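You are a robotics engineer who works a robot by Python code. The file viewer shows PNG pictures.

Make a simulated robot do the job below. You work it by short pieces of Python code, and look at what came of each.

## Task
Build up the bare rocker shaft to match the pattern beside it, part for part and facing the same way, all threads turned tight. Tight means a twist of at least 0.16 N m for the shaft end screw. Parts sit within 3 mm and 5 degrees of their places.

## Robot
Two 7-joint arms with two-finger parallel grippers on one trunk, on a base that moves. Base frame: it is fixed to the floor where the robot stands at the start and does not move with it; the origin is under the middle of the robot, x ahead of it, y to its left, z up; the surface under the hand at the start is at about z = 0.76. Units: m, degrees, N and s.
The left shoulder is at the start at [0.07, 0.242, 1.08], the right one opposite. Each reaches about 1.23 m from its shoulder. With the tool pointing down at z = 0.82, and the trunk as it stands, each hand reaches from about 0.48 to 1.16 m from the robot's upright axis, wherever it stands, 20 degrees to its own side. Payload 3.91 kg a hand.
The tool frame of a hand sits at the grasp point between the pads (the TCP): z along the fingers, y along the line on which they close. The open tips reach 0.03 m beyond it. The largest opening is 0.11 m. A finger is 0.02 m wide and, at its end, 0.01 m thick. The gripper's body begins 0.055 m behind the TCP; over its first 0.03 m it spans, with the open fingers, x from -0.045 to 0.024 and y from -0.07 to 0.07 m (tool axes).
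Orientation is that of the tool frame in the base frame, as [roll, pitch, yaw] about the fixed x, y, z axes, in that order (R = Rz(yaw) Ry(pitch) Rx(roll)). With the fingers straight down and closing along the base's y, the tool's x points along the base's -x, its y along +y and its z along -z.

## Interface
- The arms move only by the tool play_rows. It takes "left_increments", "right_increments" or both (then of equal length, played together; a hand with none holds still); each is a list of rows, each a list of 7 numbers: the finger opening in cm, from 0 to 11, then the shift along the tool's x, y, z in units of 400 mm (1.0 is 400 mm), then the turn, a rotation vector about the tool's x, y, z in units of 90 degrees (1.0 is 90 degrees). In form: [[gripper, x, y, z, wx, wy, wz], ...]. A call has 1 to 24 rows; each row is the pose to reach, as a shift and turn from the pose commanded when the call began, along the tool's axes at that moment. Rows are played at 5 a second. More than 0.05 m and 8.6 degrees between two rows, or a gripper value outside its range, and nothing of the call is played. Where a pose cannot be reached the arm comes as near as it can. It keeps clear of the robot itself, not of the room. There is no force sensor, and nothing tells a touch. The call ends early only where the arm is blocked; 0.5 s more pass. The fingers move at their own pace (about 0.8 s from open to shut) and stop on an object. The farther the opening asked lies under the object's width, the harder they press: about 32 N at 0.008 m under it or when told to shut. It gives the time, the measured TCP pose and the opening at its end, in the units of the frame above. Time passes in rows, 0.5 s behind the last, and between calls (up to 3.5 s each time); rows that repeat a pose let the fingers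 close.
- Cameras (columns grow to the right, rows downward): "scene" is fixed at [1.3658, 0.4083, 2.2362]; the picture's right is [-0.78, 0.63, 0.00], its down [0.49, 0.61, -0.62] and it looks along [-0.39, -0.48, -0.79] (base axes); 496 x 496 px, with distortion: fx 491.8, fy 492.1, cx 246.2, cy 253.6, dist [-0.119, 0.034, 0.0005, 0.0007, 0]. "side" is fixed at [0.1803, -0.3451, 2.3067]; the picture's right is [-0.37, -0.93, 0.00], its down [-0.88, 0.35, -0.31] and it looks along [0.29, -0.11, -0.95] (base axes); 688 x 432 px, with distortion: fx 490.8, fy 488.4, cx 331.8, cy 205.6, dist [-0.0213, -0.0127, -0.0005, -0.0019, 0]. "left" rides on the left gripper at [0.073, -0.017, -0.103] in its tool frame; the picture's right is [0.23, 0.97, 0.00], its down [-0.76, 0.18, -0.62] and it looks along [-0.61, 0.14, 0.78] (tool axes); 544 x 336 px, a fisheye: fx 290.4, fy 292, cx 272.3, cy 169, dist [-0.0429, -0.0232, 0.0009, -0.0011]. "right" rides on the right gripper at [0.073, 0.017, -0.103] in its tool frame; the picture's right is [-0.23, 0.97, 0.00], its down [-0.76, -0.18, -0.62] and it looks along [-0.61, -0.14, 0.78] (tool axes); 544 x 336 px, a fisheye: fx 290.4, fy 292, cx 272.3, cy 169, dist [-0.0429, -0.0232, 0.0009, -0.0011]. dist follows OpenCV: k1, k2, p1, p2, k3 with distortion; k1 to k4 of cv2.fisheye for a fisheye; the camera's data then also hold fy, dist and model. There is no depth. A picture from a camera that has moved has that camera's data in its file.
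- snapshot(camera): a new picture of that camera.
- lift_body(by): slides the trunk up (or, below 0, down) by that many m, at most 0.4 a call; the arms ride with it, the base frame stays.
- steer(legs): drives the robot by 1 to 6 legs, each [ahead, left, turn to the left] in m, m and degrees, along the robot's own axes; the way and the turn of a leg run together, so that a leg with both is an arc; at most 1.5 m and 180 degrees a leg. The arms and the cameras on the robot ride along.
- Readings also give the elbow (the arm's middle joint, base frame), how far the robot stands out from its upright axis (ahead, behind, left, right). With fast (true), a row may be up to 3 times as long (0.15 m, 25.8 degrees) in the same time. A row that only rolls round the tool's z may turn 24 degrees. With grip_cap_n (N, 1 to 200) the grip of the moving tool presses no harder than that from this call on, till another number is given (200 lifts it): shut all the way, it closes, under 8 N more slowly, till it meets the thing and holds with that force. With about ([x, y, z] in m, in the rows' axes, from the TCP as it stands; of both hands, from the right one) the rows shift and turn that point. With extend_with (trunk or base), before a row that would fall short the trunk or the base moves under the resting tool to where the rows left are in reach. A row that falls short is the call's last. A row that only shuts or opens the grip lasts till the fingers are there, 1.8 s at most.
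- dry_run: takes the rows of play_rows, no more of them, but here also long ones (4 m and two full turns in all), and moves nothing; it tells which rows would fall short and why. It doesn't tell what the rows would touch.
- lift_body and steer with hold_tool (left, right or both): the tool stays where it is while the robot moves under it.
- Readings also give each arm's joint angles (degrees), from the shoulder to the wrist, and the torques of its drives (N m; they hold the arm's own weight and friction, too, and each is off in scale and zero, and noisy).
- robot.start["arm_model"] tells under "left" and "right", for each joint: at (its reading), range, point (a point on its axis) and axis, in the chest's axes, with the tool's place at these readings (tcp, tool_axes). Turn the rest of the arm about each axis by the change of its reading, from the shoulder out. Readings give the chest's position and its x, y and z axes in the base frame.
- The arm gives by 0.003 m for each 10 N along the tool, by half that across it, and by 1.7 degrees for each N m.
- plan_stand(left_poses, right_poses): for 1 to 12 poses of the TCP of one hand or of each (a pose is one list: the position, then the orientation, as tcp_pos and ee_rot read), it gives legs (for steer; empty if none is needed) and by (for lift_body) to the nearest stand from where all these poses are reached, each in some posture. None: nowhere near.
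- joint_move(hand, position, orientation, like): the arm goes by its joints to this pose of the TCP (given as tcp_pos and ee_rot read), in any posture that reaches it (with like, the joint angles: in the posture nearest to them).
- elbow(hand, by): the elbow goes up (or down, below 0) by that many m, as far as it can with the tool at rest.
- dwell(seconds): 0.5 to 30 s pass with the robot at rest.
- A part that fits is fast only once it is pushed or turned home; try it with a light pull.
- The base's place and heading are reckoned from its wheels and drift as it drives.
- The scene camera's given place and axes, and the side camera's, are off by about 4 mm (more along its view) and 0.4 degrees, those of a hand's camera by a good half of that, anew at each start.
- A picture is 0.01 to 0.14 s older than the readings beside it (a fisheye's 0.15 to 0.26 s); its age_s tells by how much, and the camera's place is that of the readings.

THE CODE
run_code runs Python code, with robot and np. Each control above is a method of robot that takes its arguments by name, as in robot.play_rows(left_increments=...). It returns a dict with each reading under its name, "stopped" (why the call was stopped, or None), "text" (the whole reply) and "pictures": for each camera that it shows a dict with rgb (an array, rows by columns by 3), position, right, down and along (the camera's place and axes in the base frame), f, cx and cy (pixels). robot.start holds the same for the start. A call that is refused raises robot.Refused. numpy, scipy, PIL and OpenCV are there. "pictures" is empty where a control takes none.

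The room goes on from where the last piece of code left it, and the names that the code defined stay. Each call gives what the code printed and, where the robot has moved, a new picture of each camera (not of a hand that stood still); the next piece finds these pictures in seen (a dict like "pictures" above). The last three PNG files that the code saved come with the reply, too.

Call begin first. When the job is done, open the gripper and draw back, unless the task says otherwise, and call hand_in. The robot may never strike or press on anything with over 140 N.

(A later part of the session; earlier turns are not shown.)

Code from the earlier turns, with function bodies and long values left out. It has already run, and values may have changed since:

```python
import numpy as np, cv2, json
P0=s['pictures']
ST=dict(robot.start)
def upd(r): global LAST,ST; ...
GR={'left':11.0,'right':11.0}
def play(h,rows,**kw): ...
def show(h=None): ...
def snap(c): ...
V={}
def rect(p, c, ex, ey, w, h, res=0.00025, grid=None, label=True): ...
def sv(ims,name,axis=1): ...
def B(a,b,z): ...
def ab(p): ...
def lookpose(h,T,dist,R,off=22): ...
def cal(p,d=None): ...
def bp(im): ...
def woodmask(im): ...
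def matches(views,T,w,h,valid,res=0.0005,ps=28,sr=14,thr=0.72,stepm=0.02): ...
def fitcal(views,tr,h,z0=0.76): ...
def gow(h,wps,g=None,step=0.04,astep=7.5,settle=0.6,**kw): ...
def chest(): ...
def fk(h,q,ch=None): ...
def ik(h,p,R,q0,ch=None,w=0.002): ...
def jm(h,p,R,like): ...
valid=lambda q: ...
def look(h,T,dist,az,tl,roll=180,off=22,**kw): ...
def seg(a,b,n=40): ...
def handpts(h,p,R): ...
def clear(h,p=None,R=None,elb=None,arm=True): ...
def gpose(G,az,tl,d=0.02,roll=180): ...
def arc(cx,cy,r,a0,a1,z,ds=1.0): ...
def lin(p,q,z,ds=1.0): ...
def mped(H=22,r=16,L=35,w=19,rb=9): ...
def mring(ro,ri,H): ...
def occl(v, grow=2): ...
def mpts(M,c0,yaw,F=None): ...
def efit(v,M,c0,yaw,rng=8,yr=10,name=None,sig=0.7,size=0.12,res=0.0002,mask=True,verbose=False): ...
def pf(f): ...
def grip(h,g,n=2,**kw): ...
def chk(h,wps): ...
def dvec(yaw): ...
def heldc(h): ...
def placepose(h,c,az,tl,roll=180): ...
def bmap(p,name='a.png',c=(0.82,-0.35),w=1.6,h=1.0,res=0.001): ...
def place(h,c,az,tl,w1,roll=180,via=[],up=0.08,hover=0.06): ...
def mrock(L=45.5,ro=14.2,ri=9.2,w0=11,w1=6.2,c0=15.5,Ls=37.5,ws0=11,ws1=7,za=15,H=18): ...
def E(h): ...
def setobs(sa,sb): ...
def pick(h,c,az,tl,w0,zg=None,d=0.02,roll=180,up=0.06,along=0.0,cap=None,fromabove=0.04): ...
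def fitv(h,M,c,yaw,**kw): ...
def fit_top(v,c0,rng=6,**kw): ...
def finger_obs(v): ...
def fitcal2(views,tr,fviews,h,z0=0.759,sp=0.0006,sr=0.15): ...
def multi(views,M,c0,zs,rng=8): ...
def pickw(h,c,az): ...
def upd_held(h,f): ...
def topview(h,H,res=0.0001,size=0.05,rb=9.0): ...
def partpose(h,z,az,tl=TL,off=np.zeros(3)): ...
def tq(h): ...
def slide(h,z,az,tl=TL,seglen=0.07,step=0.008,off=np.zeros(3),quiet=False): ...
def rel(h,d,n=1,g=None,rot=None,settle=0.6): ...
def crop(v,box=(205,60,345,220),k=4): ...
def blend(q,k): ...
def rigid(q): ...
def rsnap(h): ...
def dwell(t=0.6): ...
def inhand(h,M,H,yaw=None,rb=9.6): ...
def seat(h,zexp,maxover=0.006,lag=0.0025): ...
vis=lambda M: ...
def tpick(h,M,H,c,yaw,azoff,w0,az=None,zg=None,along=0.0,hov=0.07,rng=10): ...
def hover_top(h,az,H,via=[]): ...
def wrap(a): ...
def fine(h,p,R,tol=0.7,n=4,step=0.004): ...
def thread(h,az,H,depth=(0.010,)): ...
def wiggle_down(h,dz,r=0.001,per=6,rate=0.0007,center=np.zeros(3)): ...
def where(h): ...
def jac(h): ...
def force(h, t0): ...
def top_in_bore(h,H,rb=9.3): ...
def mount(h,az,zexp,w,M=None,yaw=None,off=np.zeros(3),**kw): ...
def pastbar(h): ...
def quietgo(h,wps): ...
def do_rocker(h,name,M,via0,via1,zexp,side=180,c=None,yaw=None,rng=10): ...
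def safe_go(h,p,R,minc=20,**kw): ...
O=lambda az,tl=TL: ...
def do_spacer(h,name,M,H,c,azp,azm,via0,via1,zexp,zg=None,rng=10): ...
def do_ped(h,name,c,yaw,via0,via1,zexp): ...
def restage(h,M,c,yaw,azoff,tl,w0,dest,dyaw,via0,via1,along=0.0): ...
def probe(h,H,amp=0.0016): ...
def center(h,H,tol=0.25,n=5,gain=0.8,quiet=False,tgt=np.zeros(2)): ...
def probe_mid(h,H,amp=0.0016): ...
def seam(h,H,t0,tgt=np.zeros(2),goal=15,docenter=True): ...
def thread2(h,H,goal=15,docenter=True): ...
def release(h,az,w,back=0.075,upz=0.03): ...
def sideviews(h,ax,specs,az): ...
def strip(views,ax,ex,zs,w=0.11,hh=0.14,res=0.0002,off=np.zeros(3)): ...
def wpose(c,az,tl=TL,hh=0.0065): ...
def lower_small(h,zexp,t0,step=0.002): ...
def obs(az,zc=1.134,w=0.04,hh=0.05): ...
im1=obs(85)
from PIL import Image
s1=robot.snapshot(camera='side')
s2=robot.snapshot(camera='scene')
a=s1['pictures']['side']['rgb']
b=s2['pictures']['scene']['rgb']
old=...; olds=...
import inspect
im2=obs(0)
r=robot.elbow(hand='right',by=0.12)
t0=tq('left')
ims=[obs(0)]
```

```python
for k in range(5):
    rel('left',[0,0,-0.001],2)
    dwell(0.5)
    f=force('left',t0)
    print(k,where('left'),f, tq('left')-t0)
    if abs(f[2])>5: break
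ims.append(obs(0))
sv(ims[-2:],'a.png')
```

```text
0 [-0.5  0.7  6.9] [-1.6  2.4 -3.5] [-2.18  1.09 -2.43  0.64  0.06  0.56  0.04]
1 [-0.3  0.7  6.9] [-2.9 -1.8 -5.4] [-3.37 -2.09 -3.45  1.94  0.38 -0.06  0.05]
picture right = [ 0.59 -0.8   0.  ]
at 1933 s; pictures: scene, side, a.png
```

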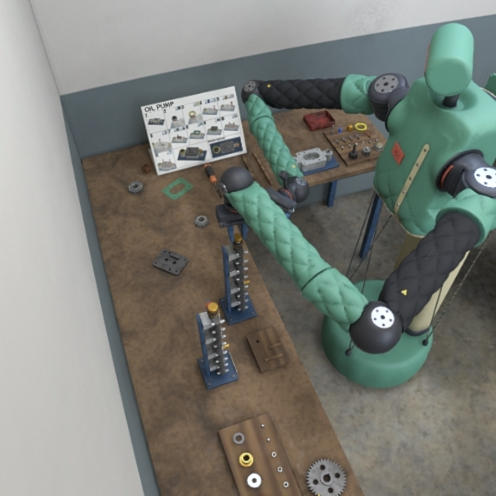

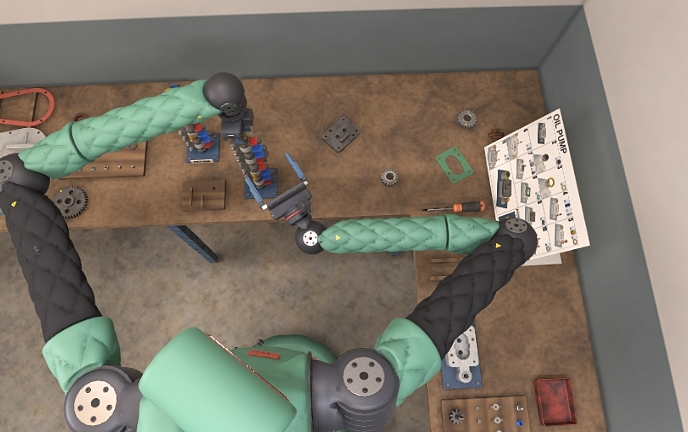

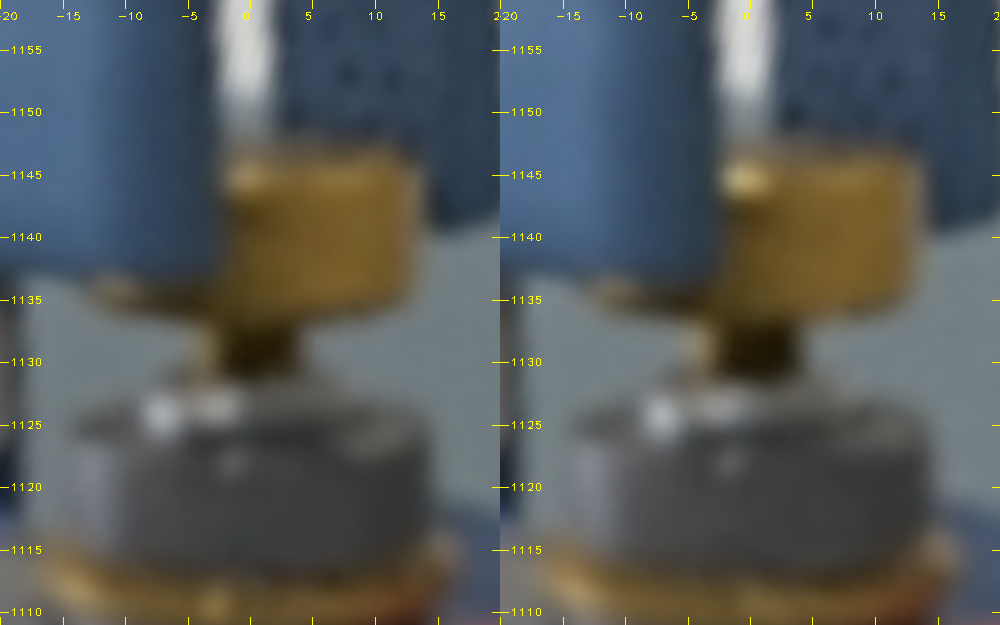

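```python
def roll(h,deg,dz=0.0,g=None,step=10,hold=1):
    n=max(1,int(np.ceil(abs(deg)/step)))
    if g is None: g=GR[h] if h in GR else 0
    rows=[[g,0,0,dz*(i+1)/n/0.4,0,0,deg*(i+1)/n/90] for i in range(n)]
    rows+= [rows[-1]]*hold
    r=play(h,rows)
    return r
print(GR, ST.keys())
def stat(h='left'):
    q=ST[h+'_joint angles'] if h+'_joint angles' in ST else None
    print('where',where(h),'F',force(h,t0),'tq7',tq(h)[-1],'q',q, 'w',ST.get(h+'_grip_width'),'rot',ST.get(h+'_ee_rot'))
stat()
```

```text
{'left': 0.0, 'right': 11.0} dict_keys(['stopped', 'text', 'time', 'left_tcp_pos', 'left_ee_rot', 'left_grip_width', 'left_joint angles', 'left_joint torques', 'left_elbow', 'right_tcp_pos', 'right_ee_rot', 'right_grip_width', 'right_joint angles', 'right_joint torques', 'right_elbow', 'trunk travel left (down, up)', 'robot x, y, heading', 'stands out', 'chest position', 'chest axes', 'pictures', 'arm_model', "left joints allow a turn about the tool's z of", 'left hand out of reach, approached as far as the arm can', 'taken', "right joints allow a turn about the tool's z of", 'right hand out of reach, approached as far as the arm can', 'stopped in row 5 (right hand)'])
where [-0.3  0.7  6.8] F [-2.6 -1.2 -5.3] tq7 0.26 q [87.9, 31.8, -80.7, 107.7, -89.9, 98.1, 161.1] w 0.0258 rot [np.float64(179.76031974637743), np.float64(0.021330780997291444), np.float64(66.34548732076101)]
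at 1933 s; pictures: none, as the robot has not moved
```

```python
for k in range(3):
    r=roll('left',30); 
    print(r['stopped']); stat()
ims.append(obs(0))
sv(ims[-2:],'a.png')
```

```text
None
where [0.3 1.2 7. ] F [-2.7 -1.8 -8.2] tq7 0.52 q [87.7, 31.8, -80.5, 107.7, -90.1, 98.2, 131.5] w 0.0259 rot [np.float64(179.74258181428928), np.float64(-0.1851585086839493), np.float64(36.654529755948694)]
None
where [0.7 0.9 6. ] F [-2.1 -0.4 -6.4] tq7 0.5 q [87.6, 31.8, -80.3, 107.8, -90.3, 98.3, 101.2] w 0.0259 rot [np.float64(179.68674247830694), np.float64(-0.3944778659816268), np.float64(6.503772492082667)]
None
where [0.5 0.7 6.8] F [-4.7  1.  -6.1] tq7 0.47 q [87.9, 32.0, -80.7, 107.9, -90.1, 97.8, 71.4] w 0.0259 rot [np.float64(179.854130656614), np.float64(-0.5494813367751444), np.float64(-23.280451722157462)]
picture right = [ 0.59 -0.8   0.  ]
at 1936 s; pictures: scene, left, side, a.png
```

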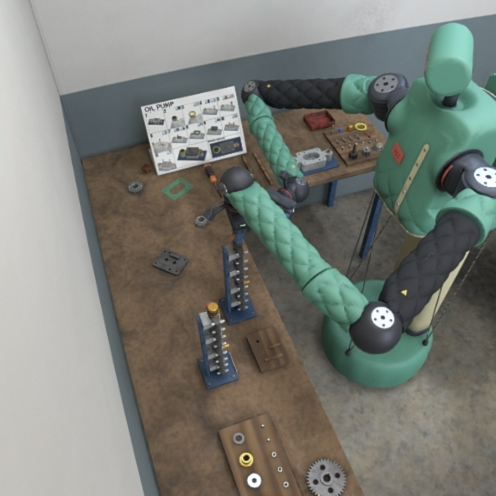

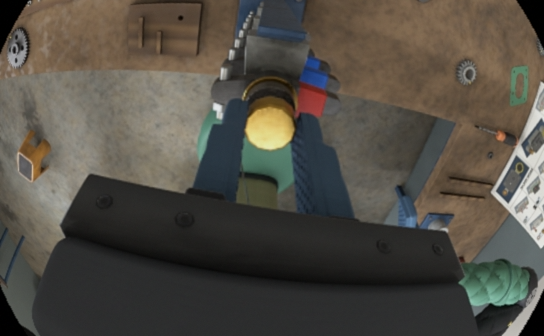

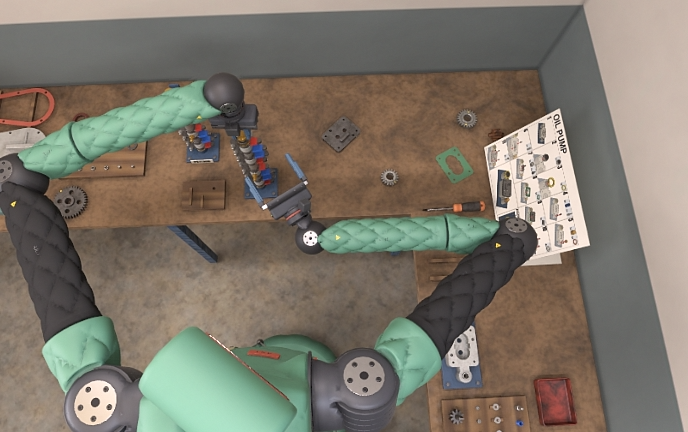

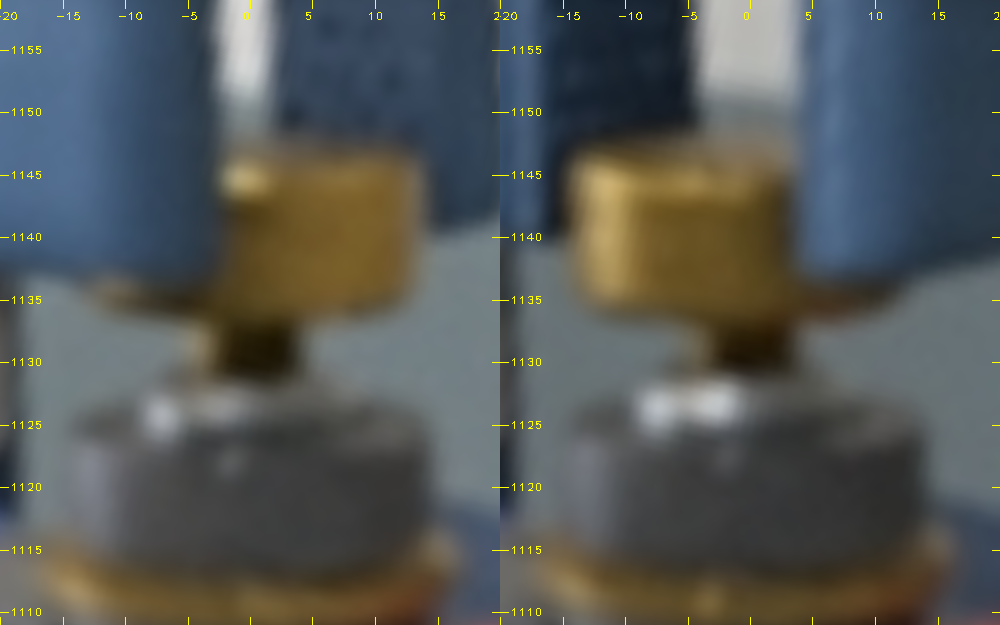

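```python
for k in range(5):
    r=roll('left',45,dz=0.0001); 
    print(r['stopped']); stat()
    if tq('left')[-1]>0.9 or r['stopped']: break
dwell(0.5)
ims.append(obs(0))
sv(ims[-2:],'a.png')
```

```text
None
where [ 0.2 -0.8  6.5] F [-2.   1.2 -5.2] tq7 0.21 q [87.6, 31.9, -80.4, 107.7, -90.1, 98.1, 26.0] w 0.0259 rot [np.float64(-179.92112367741197), np.float64(-0.23945516664682207), np.float64(-68.6895540744535)]
None
where [-0.6 -1.   7. ] F [-1.   4.2 -4.9] tq7 0.19 q [87.7, 32.0, -80.7, 107.7, -89.9, 97.7, -18.9] w 0.0259 rot [np.float64(-179.88422716997016), np.float64(-0.3486430493127261), np.float64(-113.6127316837713)]
None
where [-1.1 -0.9  6.3] F [-2.1  2.  -6. ] tq7 0.25 q [87.5, 31.8, -80.5, 107.7, -90.1, 98.1, -63.8] w 0.0259 rot [np.float64(-179.7925799986021), np.float64(0.004065417718917284), np.float64(-158.46799380903212)]
None
where [-0.4 -0.9  5.8] F [-1.   1.5 -5.4] tq7 0.36 q [87.2, 31.8, -80.2, 107.7, -90.2, 98.3, -108.6] w 0.0259 rot [np.float64(-179.79144179600533), np.float64(0.026577816879949857), np.float64(156.70051213093495)]
None
where [-0.2 -0.   5.4] F [ 2.   0.3 -3.5] tq7 0.32 q [87.1, 31.8, -80.5, 107.5, -90.2, 98.1, -153.9] w 0.0259 rot [np.float64(-179.83536066336578), np.float64(-0.03319103368032605), np.float64(111.57718856211302)]
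picture right = [ 0.6 -0.8  0. ]
at 1944 s; pictures: scene, left, side, a.png
```

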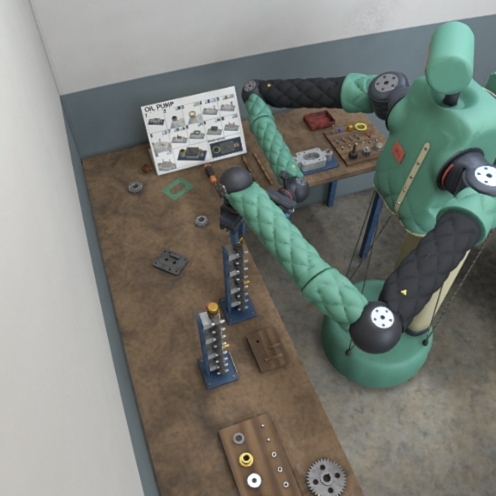

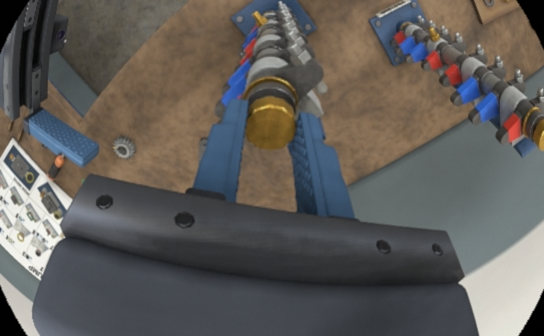

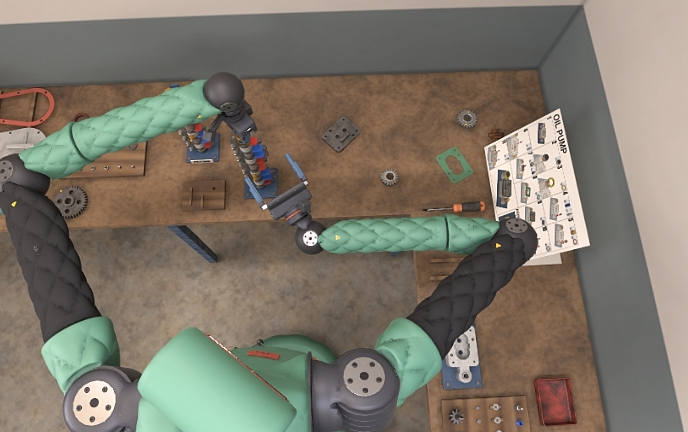

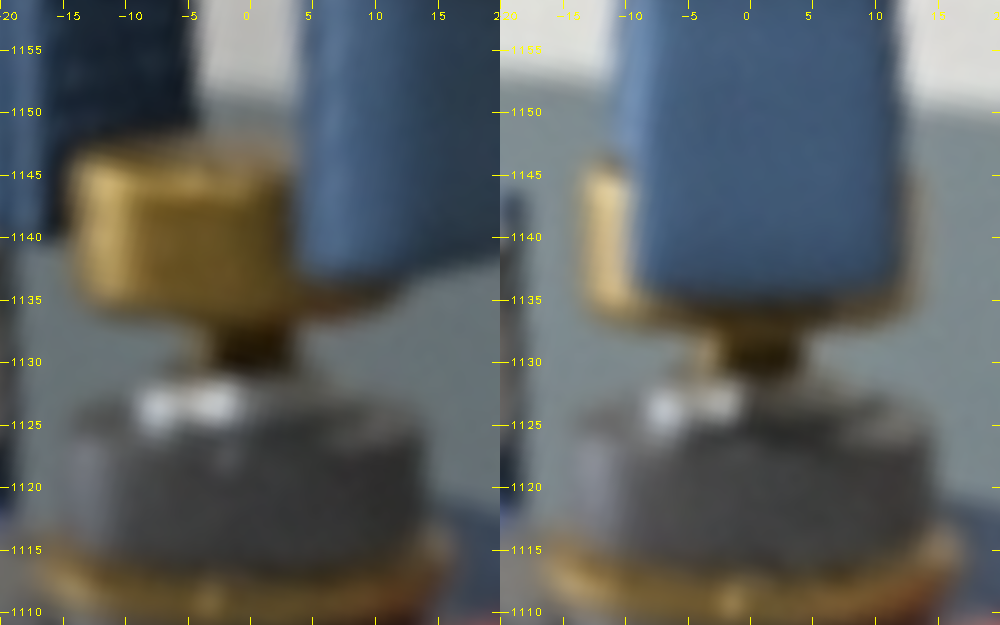

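```python
r=roll('left',14.5); stat()
for k in range(3):
    rel('left',[0,0,0.001],2); dwell(0.5); stat()
ims.append(obs(0))
sv(ims[-2:],'a.png')
```

```text
where [-0.2  0.1  5.2] F [-1.3  1.5 -5.5] tq7 0.38 q [87.1, 31.9, -80.4, 107.7, -90.3, 98.0, -168.5] w 0.0259 rot [np.float64(-179.92091999387307), np.float64(0.23605826168034852), np.float64(96.91166223253286)]
where [-0.2 -0.   5.2] F [-2.9 -1.  -3.2] tq7 0.27 q [87.1, 31.9, -80.4, 107.8, -90.4, 98.0, -168.5] w 0.0259 rot [np.float64(179.99469933854115), np.float64(0.27029807056862437), np.float64(96.83723757944445)]
where [-0.2  0.   5.2] F [-2.   4.   0.5] tq7 0.3 q [87.1, 32.0, -80.3, 107.8, -90.3, 98.0, -168.5] w 0.0259 rot [np.float64(-179.91818393253732), np.float64(0.35139243684317956), np.float64(96.828465393811)]
where [-0.2 -0.   5.2] F [-2.3  3.3  2.4] tq7 0.24 q [87.1, 32.0, -80.3, 107.9, -90.3, 98.0, -168.5] w 0.0259 rot [np.float64(-179.913611911265), np.float64(0.3557613976939974), np.float64(96.83012043600814)]
picture right = [ 0.6 -0.8  0. ]
at 1950 s; pictures: scene, left, side, a.png
```

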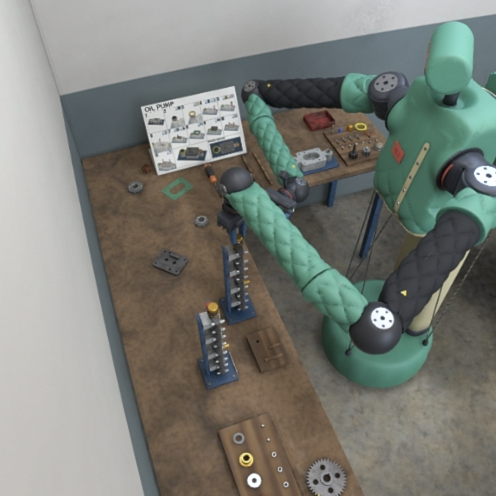

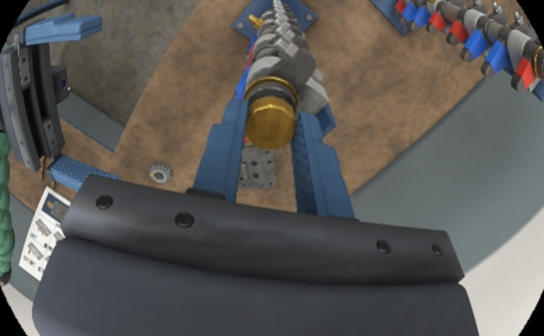

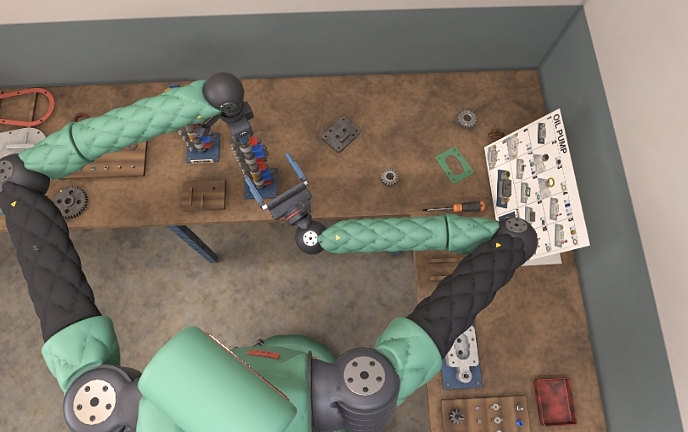

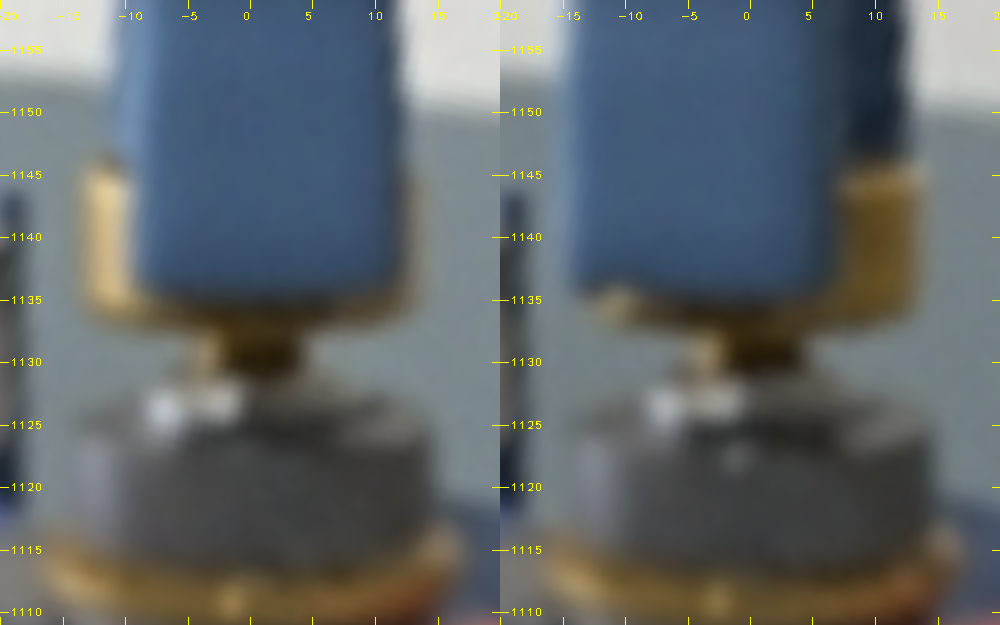

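```python
rel('left',[0,0,0.0015],2); dwell(0.5); stat()
ims.append(obs(0))
rel('left',[0,0,-0.0025],2); dwell(0.5); stat()
sv(ims[-2:],'a.png')
```

```text
where [-0.2  0.   5.3] F [-3.2 -1.1  6.9] tq7 0.24 q [87.1, 31.9, -80.4, 107.9, -90.4, 98.1, -168.3] w 0.0259 rot [np.float64(179.9909836874394), np.float64(0.1898988130104281), np.float64(96.8300295338013)]
picture right = [ 0.59 -0.8   0.  ]
where [-0.2 -0.   5.2] F [-2.8 -1.7  2.1] tq7 0.2 q [87.1, 31.9, -80.4, 107.8, -90.4, 98.1, -168.4] w 0.0259 rot [np.float64(179.9802344463876), np.float64(0.24380039921640256), np.float64(96.82771013313489)]
at 1954 s; pictures: scene, side, a.png
```

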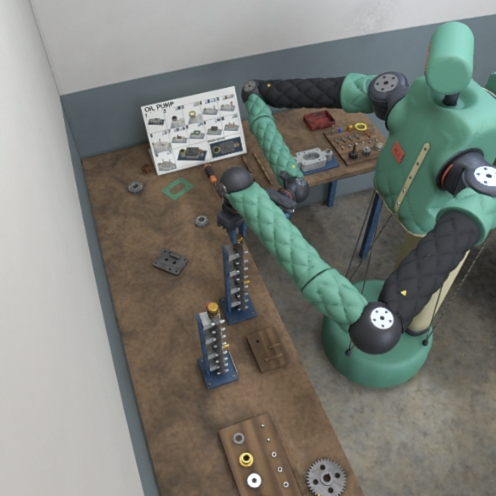

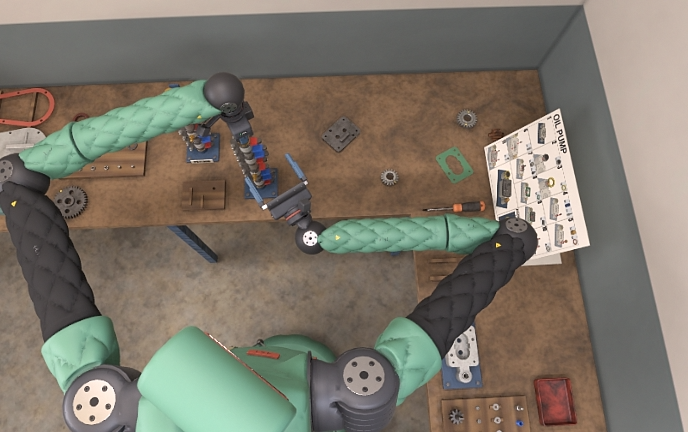

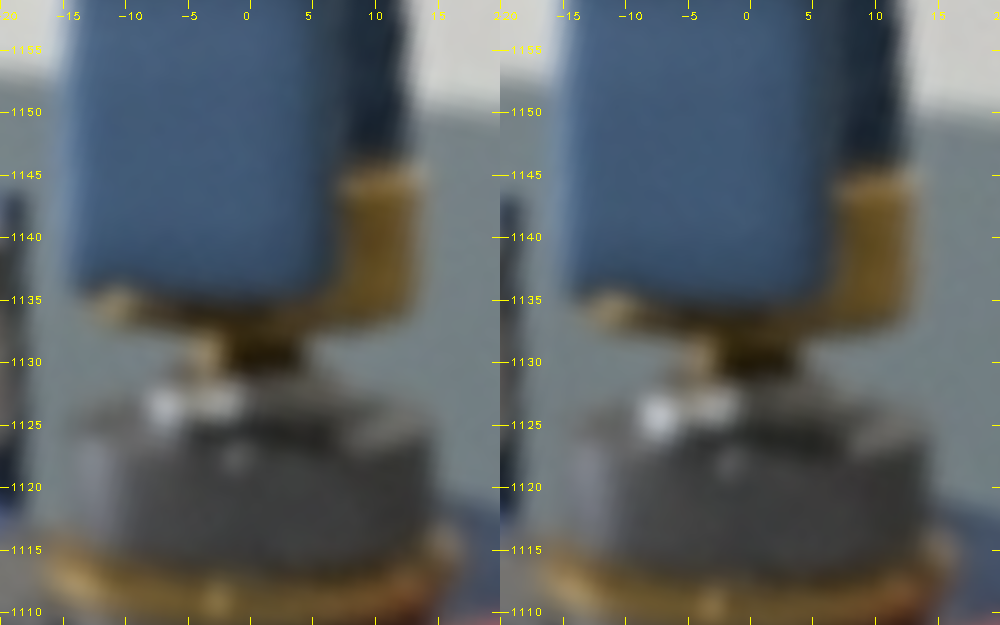

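```python
grip('left',4.2,4)
stat()
r=roll('left',-334,step=20,hold=2); print(r['stopped']); stat()
r=roll('left',4,step=2,hold=1); stat()
dwell(0.5); stat()
ims.append(obs(0))
sv(ims[-2:],'a.png')
```

```text
where [-0.1  0.   4.8] F [-0.8  0.1 -0.5] tq7 0.28 q [87.1, 31.8, -80.4, 107.7, -90.4, 98.2, -168.5] w 0.0418 rot [np.float64(-179.9902552640732), np.float64(0.14155749135133874), np.float64(96.82191855300886)]
None
where [-0.8  0.3  6.1] F [-0.8  0.4 -1.2] tq7 0.25 q [86.3, 31.7, -79.1, 107.9, -91.2, 99.2, 165.7] w 0.0418 rot [np.float64(179.56466646716873), np.float64(0.07219401996032841), np.float64(70.89177628134918)]
where [-0.7  0.2  5.1] F [-1.  -0.3 -0.7] tq7 0.18 q [86.2, 31.7, -79.1, 107.9, -91.1, 99.3, 161.8] w 0.0418 rot [np.float64(179.81437114756014), np.float64(-0.10073575492148444), np.float64(66.84830902675806)]
where [-0.4  0.   5.1] F [-0.6 -0.4 -0.6] tq7 0.29 q [86.2, 31.6, -79.1, 107.8, -91.1, 99.3, 161.8] w 0.0418 rot [np.float64(179.75736685327246), np.float64(-0.0964517955184095), np.float64(66.9066437014656)]
picture right = [ 0.6 -0.8  0. ]
at 1962 s; pictures: scene, left, side, a.png
```

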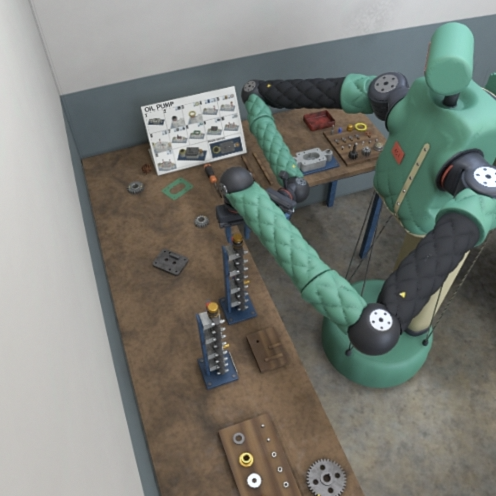

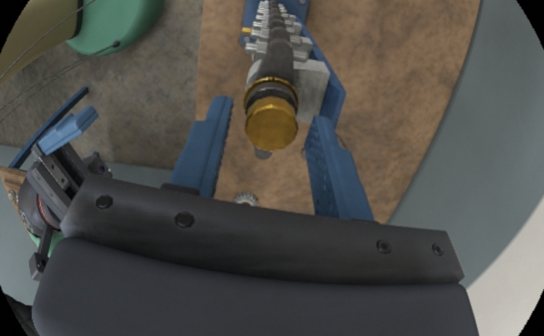

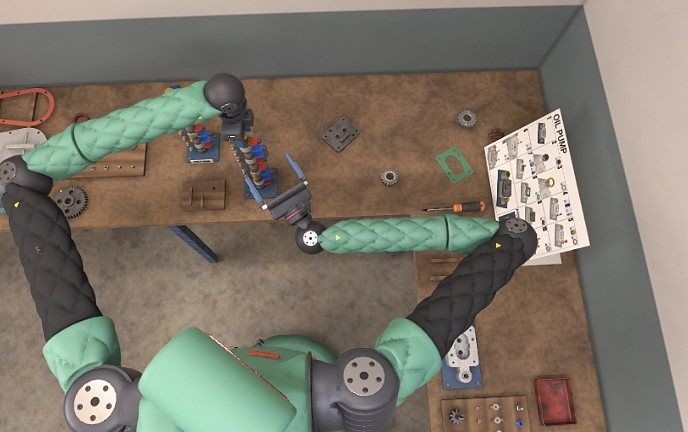

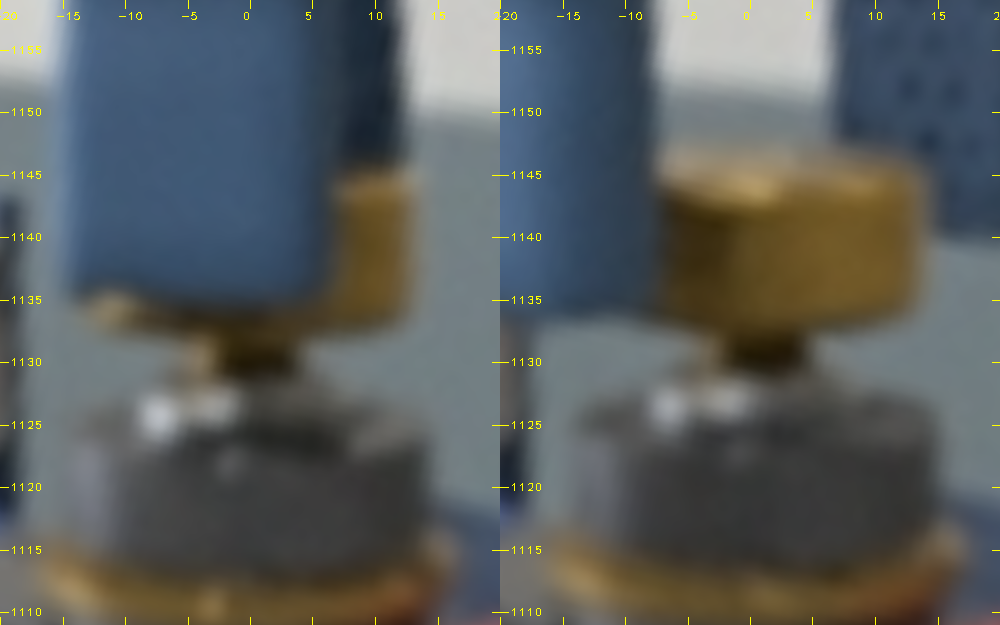

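```python
LOG=[]
def st7(h='left',tag=''):
    w=where(h); f=force(h,t0); t=tq(h)[-1]; q=ST[h+'_joint angles'][-1]; g=ST[h+'_grip_width']
    LOG.append((tag,q,t,w[2],g))
    print(tag,'where',w,'F',f,'tq7 %.2f'%t,'q7',q,'w',g,'yaw %.1f'%ST[h+'_ee_rot'][2])
    return t,w,f
grip('left',0,6,grip_cap_n=12)
st7(tag='grip')
for k in range(11):
    r=roll('left',30,dz=0.00014)
    t,w,f=st7(tag='s2')
    if r['stopped'] or t<0.05 or t>0.7: break
dwell(0.5)
ims.append(obs(0))
sv(ims[-2:],'a.png')
```

```text
grip where [0.3 0.8 5.1] F [-2.7 -1.8 -1.2] tq7 0.25 q7 161.8 w 0.0263 yaw 67.0
s2 where [0.  0.5 5.1] F [-2.3  1.5  0.7] tq7 0.28 q7 131.6 w 0.0263 yaw 36.8
s2 where [0.1 0.5 5.1] F [-1.9  2.7  0.7] tq7 0.20 q7 101.5 w 0.0263 yaw 6.8
s2 where [0.4 0.4 5.3] F [-5.   4.4  0.7] tq7 0.16 q7 71.6 w 0.0263 yaw -23.2
s2 where [1.  0.  5.8] F [-2.1  3.  -1. ] tq7 0.24 q7 41.3 w 0.0263 yaw -53.5
s2 where [-0.  -0.6  4.9] F [-2.1  2.9  0.4] tq7 0.32 q7 11.7 w 0.0263 yaw -83.1
s2 where [ 0.2 -1.   5.3] F [-1.7  4.1 -0.1] tq7 0.18 q7 -18.5 w 0.0263 yaw -113.1
s2 where [ 0.2 -0.2  5.2] F [-1.9  3.8 -0.3] tq7 0.25 q7 -48.5 w 0.0263 yaw -143.2
s2 where [ 0.  -0.2  4.5] F [-2.4  3.9 -2.5] tq7 0.37 q7 -78.5 w 0.0263 yaw -173.1
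s2 where [-0.5 -0.1  4.8] F [ 2.5  0.3 -2.4] tq7 0.27 q7 -108.7 w 0.0263 yaw 156.7
s2 where [-0.  -0.4  4.5] F [-0.3  2.4 -1.9] tq7 0.25 q7 -138.6 w 0.0263 yaw 126.8
s2 where [0.4 1.  4.8] F [-2.6  3.6  0.6] tq7 0.21 q7 -168.7 w 0.0262 yaw 96.7
picture right = [ 0.59 -0.8   0.  ]
at 1980 s; pictures: scene, left, side, a.png
```

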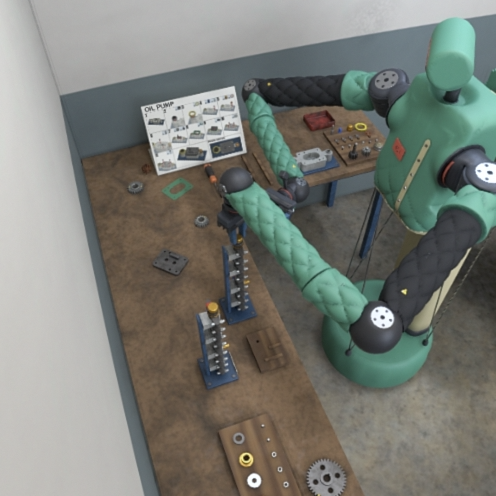

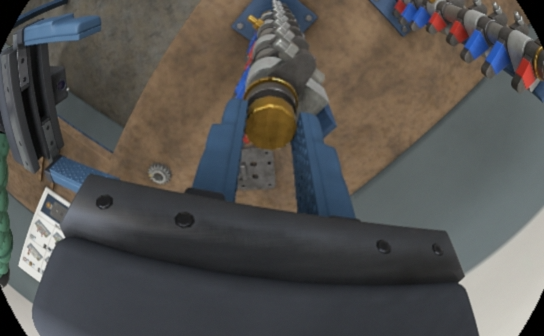

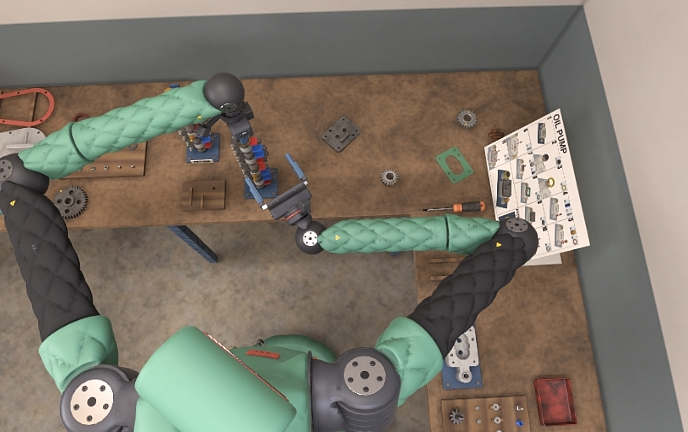

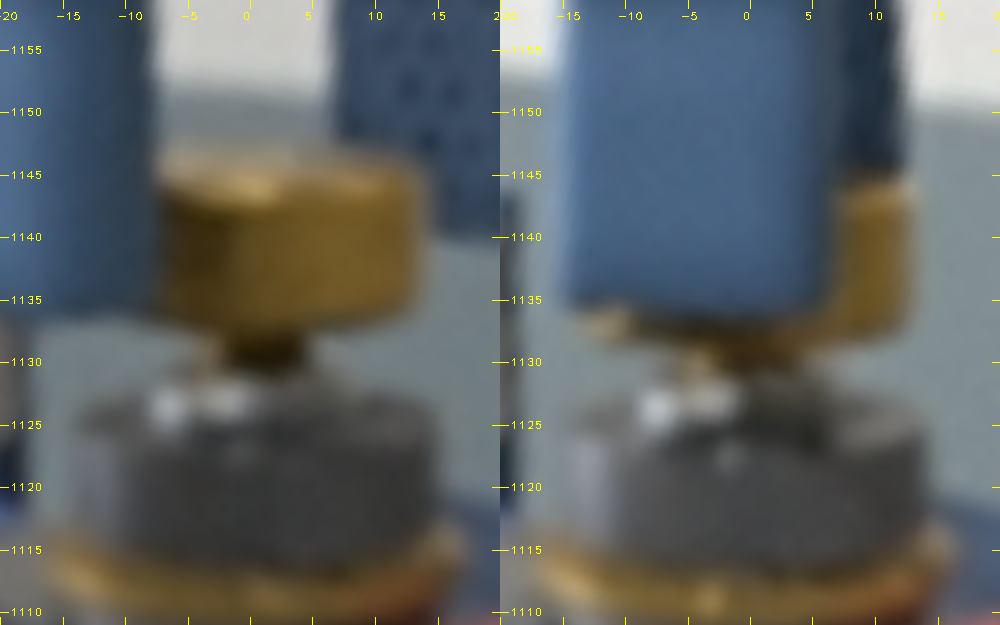

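```python
def back():
    grip('left',4.2,4)
    r=roll('left',-330,step=20,hold=2)
    dwell(0.5)
    st7(tag='back')
def stroke(tag,n=11,deg=30):
    for k in range(n):
        r=roll('left',deg,dz=0.00125*deg/360)
        t,w,f=st7(tag=tag)
        if r['stopped'] or t<0.08 or t>0.7 or ST['left_grip_width']>0.0267: 
            print('halt',r['stopped']); return False
    return True
back()
ims.append(obs(0))
grip('left',0,6,grip_cap_n=12)
st7(tag='grip')
ok=stroke('s3')
dwell(0.5)
ims.append(obs(0))
sv(ims[-2:],'a.png')
```

```text
back where [-1.   0.7  4. ] F [-1.9  0.5 -0.1] tq7 0.18 q7 161.4 w 0.0422 yaw 66.8
picture right = [ 0.59 -0.8   0.  ]
grip where [-0.6  0.2  4.7] F [-3.   3.5 -1.7] tq7 0.24 q7 161.3 w 0.0264 yaw 66.8
s3 where [-0.2  0.1  4. ] F [-3.   3.5  0.6] tq7 0.28 q7 131.3 w 0.0264 yaw 36.9
s3 where [0.1 0.5 4.5] F [1.1 0.9 1.8] tq7 0.25 q7 101.4 w 0.0264 yaw 6.9
s3 where [0.5 0.1 3.8] F [-0.8  3.5  0.6] tq7 0.30 q7 71.1 w 0.0263 yaw -23.3
s3 where [ 0.4 -0.5  3.7] F [-2.1  3.5  0.8] tq7 0.30 q7 41.3 w 0.0263 yaw -53.3
s3 where [ 0.5 -0.3  4.2] F [-2.8  3.1  0.2] tq7 0.28 q7 11.6 w 0.0263 yaw -83.0
s3 where [ 0.2 -0.2  3.9] F [-2.2  3.2 -1.9] tq7 0.35 q7 -18.6 w 0.0263 yaw -113.1
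s3 where [ 0.  -0.   3.7] F [-3.8 -1.3  0.8] tq7 0.33 q7 -48.3 w 0.0263 yaw -143.1
s3 where [-0.2 -0.2  3.7] F [-3.6 -1.7 -1. ] tq7 0.15 q7 -78.6 w 0.0263 yaw -173.3
s3 where [-0.3 -0.1  3.4] F [-2.8  3.1  1.2] tq7 0.25 q7 -108.5 w 0.0263 yaw 156.8
s3 where [-0.3 -0.1  3.3] F [-3.8 -1.4 -1.3] tq7 0.30 q7 -138.5 w 0.0263 yaw 126.8
s3 where [-0.1  0.3  3.1] F [ 1.1 -0.8 -1.8] tq7 0.25 q7 -168.5 w 0.0263 yaw 96.9
picture right = [ 0.59 -0.8   0.  ]
at 2006 s; pictures: scene, side, a.png
```

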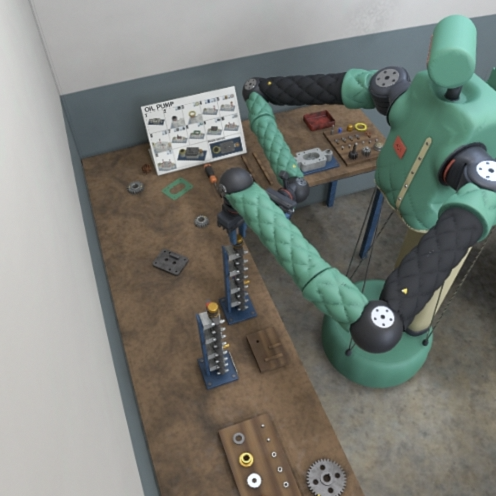

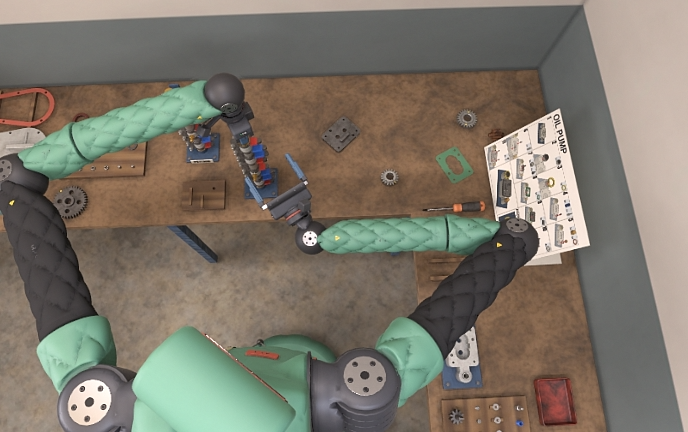

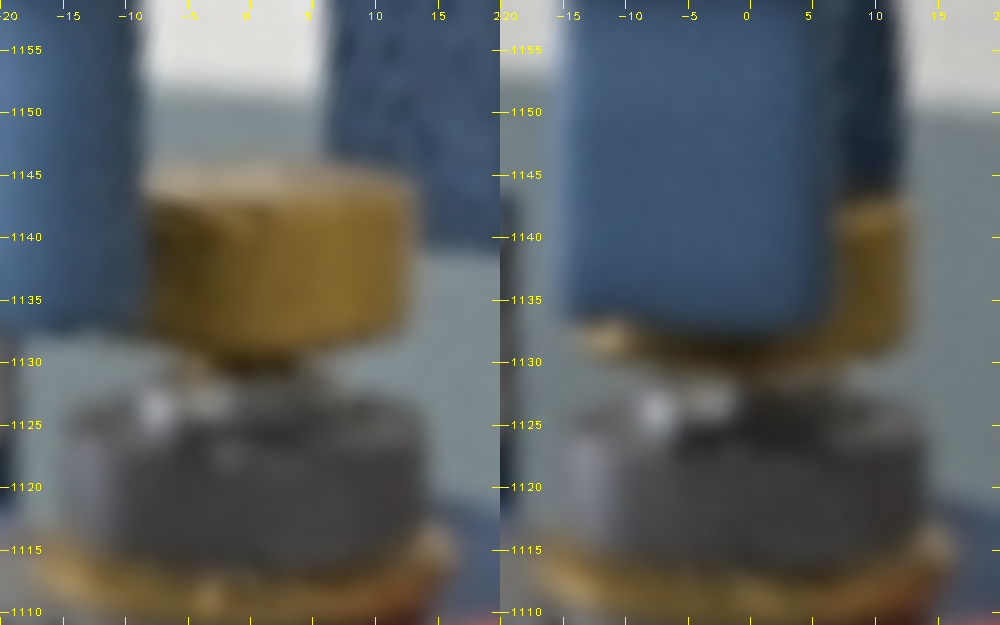

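```python
back()
ims.append(obs(0))
grip('left',0,6,grip_cap_n=12)
st7(tag='grip')
ok=stroke('s4')
dwell(0.5)
ims.append(obs(0))
sv(ims[-2:],'a.png')
print(ST['chest position'],E('right'),E('left'))
```

```text
back where [-1.   1.2  3.7] F [-1.3  0.4 -0.2] tq7 0.15 q7 161.4 w 0.0427 yaw 66.9
picture right = [ 0.59 -0.8   0.  ]
grip where [-0.6  0.8  3.6] F [-3.1  3.6 -1.8] tq7 0.24 q7 161.3 w 0.0261 yaw 66.8
s4 where [-0.3  0.9  2.6] F [-3.3  3.7 -1.7] tq7 0.19 q7 131.3 w 0.0261 yaw 36.8
s4 where [-1.   0.3  4.1] F [-3.   4.2 -0.7] tq7 0.31 q7 101.5 w 0.0261 yaw 7.0
s4 where [0.2 1.1 3. ] F [-2.   4.  -1.2] tq7 0.25 q7 71.3 w 0.0261 yaw -23.1
s4 where [0.3 1.  2.8] F [-2.2  3.2 -2.4] tq7 0.33 q7 41.7 w 0.0261 yaw -52.9
s4 where [-0.3  0.1  3.4] F [-2.8  3.6 -1.8] tq7 0.48 q7 11.6 w 0.0261 yaw -83.0
s4 where [-0.1 -0.5  3.7] F [-3.1  0.6 -1.3] tq7 0.44 q7 -18.2 w 0.0261 yaw -112.9
s4 where [-0.2  0.2  3.3] F [-2.9  2.1 -1.5] tq7 0.28 q7 -48.5 w 0.0261 yaw -143.2
s4 where [-0.1 -0.6  3.4] F [-2.5  3.5 -1.3] tq7 0.45 q7 -78.6 w 0.0261 yaw -173.1
s4 where [-0.7 -0.1  3. ] F [-2.5  3.4 -3. ] tq7 0.30 q7 -108.7 w 0.0261 yaw 156.8
s4 where [-1.2  0.2  2.8] F [-2.8  3.3 -1.9] tq7 0.51 q7 -138.7 w 0.0261 yaw 126.7
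s4 where [-1.   0.8  3. ] F [-2.2  3.  -1.9] tq7 0.27 q7 -168.6 w 0.0261 yaw 96.8
picture right = [ 0.59 -0.8   0.  ]
[0.1243, -0.1343, 1.325] [ 0.5363 -0.7292  1.1492] [0.6966 0.4075 1.2949]
at 2028 s; pictures: scene, side, a.png
```

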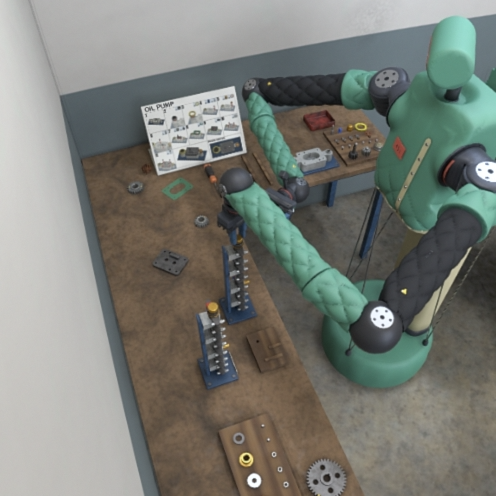

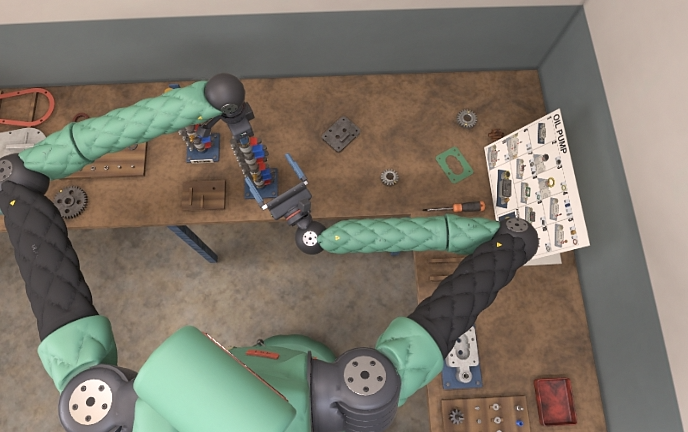

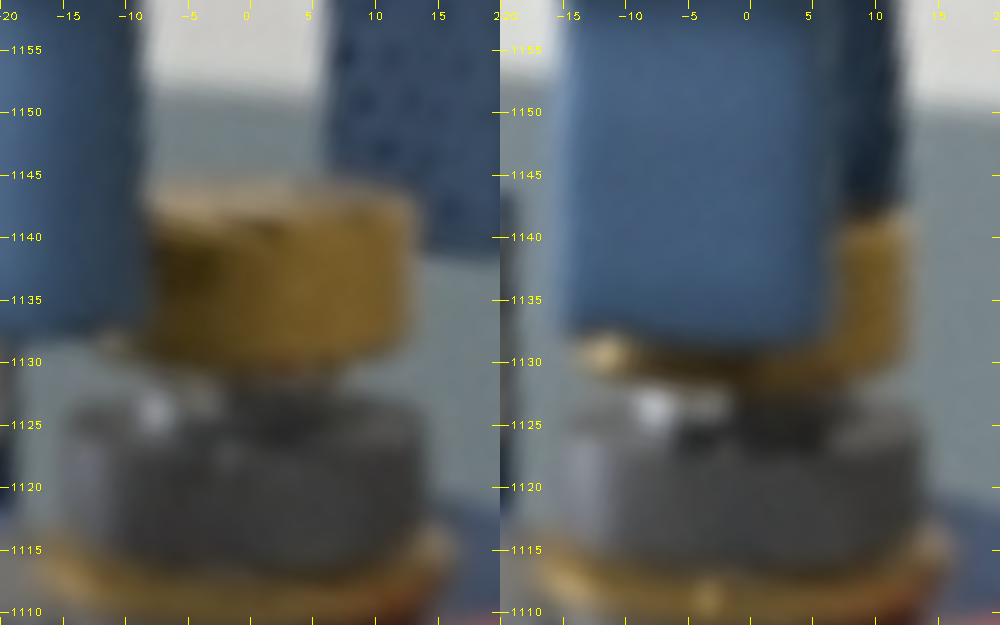

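```python
back()
ims.append(obs(0))
grip('left',0,6,grip_cap_n=12)
st7(tag='grip')
ok=stroke('s5',n=22,deg=15)
dwell(0.5)
ims.append(obs(0))
sv(ims[-2:],'a.png')
```

```text
back where [-1.3  0.6  2.2] F [-1.4  0.8 -0.2] tq7 0.18 q7 161.2 w 0.0425 yaw 66.8
picture right = [ 0.59 -0.8   0.  ]
grip where [-0.5  0.5  2. ] F [-4.1 -0.7  0.7] tq7 0.23 q7 161.4 w 0.026 yaw 66.9
s5 where [-0.2  0.3  1.9] F [-4.3  0.6  1.2] tq7 0.33 q7 146.4 w 0.026 yaw 51.8
s5 where [-0.3  0.   2.2] F [-4.3 -1.  -0.8] tq7 0.22 q7 131.1 w 0.026 yaw 36.5
s5 where [0.3 0.4 2.1] F [-4.4 -0.5 -1.8] tq7 0.27 q7 116.3 w 0.026 yaw 21.8
s5 where [0.7 0.3 1.9] F [-4.3  0.   0.4] tq7 0.36 q7 101.4 w 0.026 yaw 6.9
s5 where [ 0.8 -0.4  1.9] F [-4.5  0.   0.5] tq7 0.30 q7 86.6 w 0.026 yaw -8.0
s5 where [ 0.8 -0.4  1.7] F [-3.9 -0.8  1.4] tq7 0.33 q7 71.4 w 0.026 yaw -23.1
s5 where [ 1.2 -0.   1.9] F [-3.8 -1.2 -0.3] tq7 0.25 q7 56.7 w 0.026 yaw -38.0
s5 where [-0.9  0.4  2.3] F [-0.2 -2.1 -1.5] tq7 0.18 q7 41.5 w 0.026 yaw -53.1
s5 where [-0.4 -0.6  2.2] F [-2.9 -1.7 -1.8] tq7 0.32 q7 26.6 w 0.0261 yaw -68.0
s5 where [ 0.7 -0.5  2.3] F [-1.4  0.4 -1.5] tq7 0.22 q7 11.6 w 0.0261 yaw -82.9
s5 where [ 0.4 -0.1  2. ] F [-1.4  1.  -1.8] tq7 0.27 q7 -3.5 w 0.0265 yaw -98.0
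s5 where [-0.3  0.7  1.3] F [-0.6  0.7 -3.1] tq7 0.30 q7 -18.5 w 0.0265 yaw -112.9
s5 where [0.2 0.5 1.1] F [-3.6 -0.8 -1.4] tq7 0.22 q7 -33.4 w 0.0262 yaw -127.9
s5 where [-0.4 -0.5  1.7] F [-2.7  2.4 -3.4] tq7 0.44 q7 -48.3 w 0.0263 yaw -142.9
s5 where [-1.   0.3  0.6] F [-3.9  0.2 -2. ] tq7 0.27 q7 -63.5 w 0.0263 yaw -158.1
s5 where [-0.1 -0.4  0.9] F [-2.9  0.4 -1.7] tq7 0.15 q7 -78.1 w 0.0267 yaw -172.8
s5 where [-0.3 -0.   1.2] F [-3.3  2.7 -1.7] tq7 0.13 q7 -93.0 w 0.0266 yaw 172.4
s5 where [-0.7  0.5  0.8] F [-2.7  2.7 -1.5] tq7 0.28 q7 -108.5 w 0.0265 yaw 157.0
s5 where [-0.5  0.7  1.2] F [ 0.3  0.9 -1.7] tq7 0.24 q7 -123.6 w 0.0265 yaw 141.9
s5 where [-1.7  0.1  0. ] F [-1.2 -1.4 -3.3] tq7 0.26 q7 -138.3 w 0.0265 yaw 127.1
s5 where [-0.6 -0.5  0.2] F [-1.9  1.4 -1.5] tq7 0.10 q7 -153.5 w 0.0265 yaw 111.9
s5 where [-0.9  0.5  0.3] F [-1.3 -0.2 -1.3] tq7 0.08 q7 -168.2 w 0.0267 yaw 97.3
picture right = [ 0.59 -0.8   0.  ]
at 2057 s; pictures: scene, side, a.png
```

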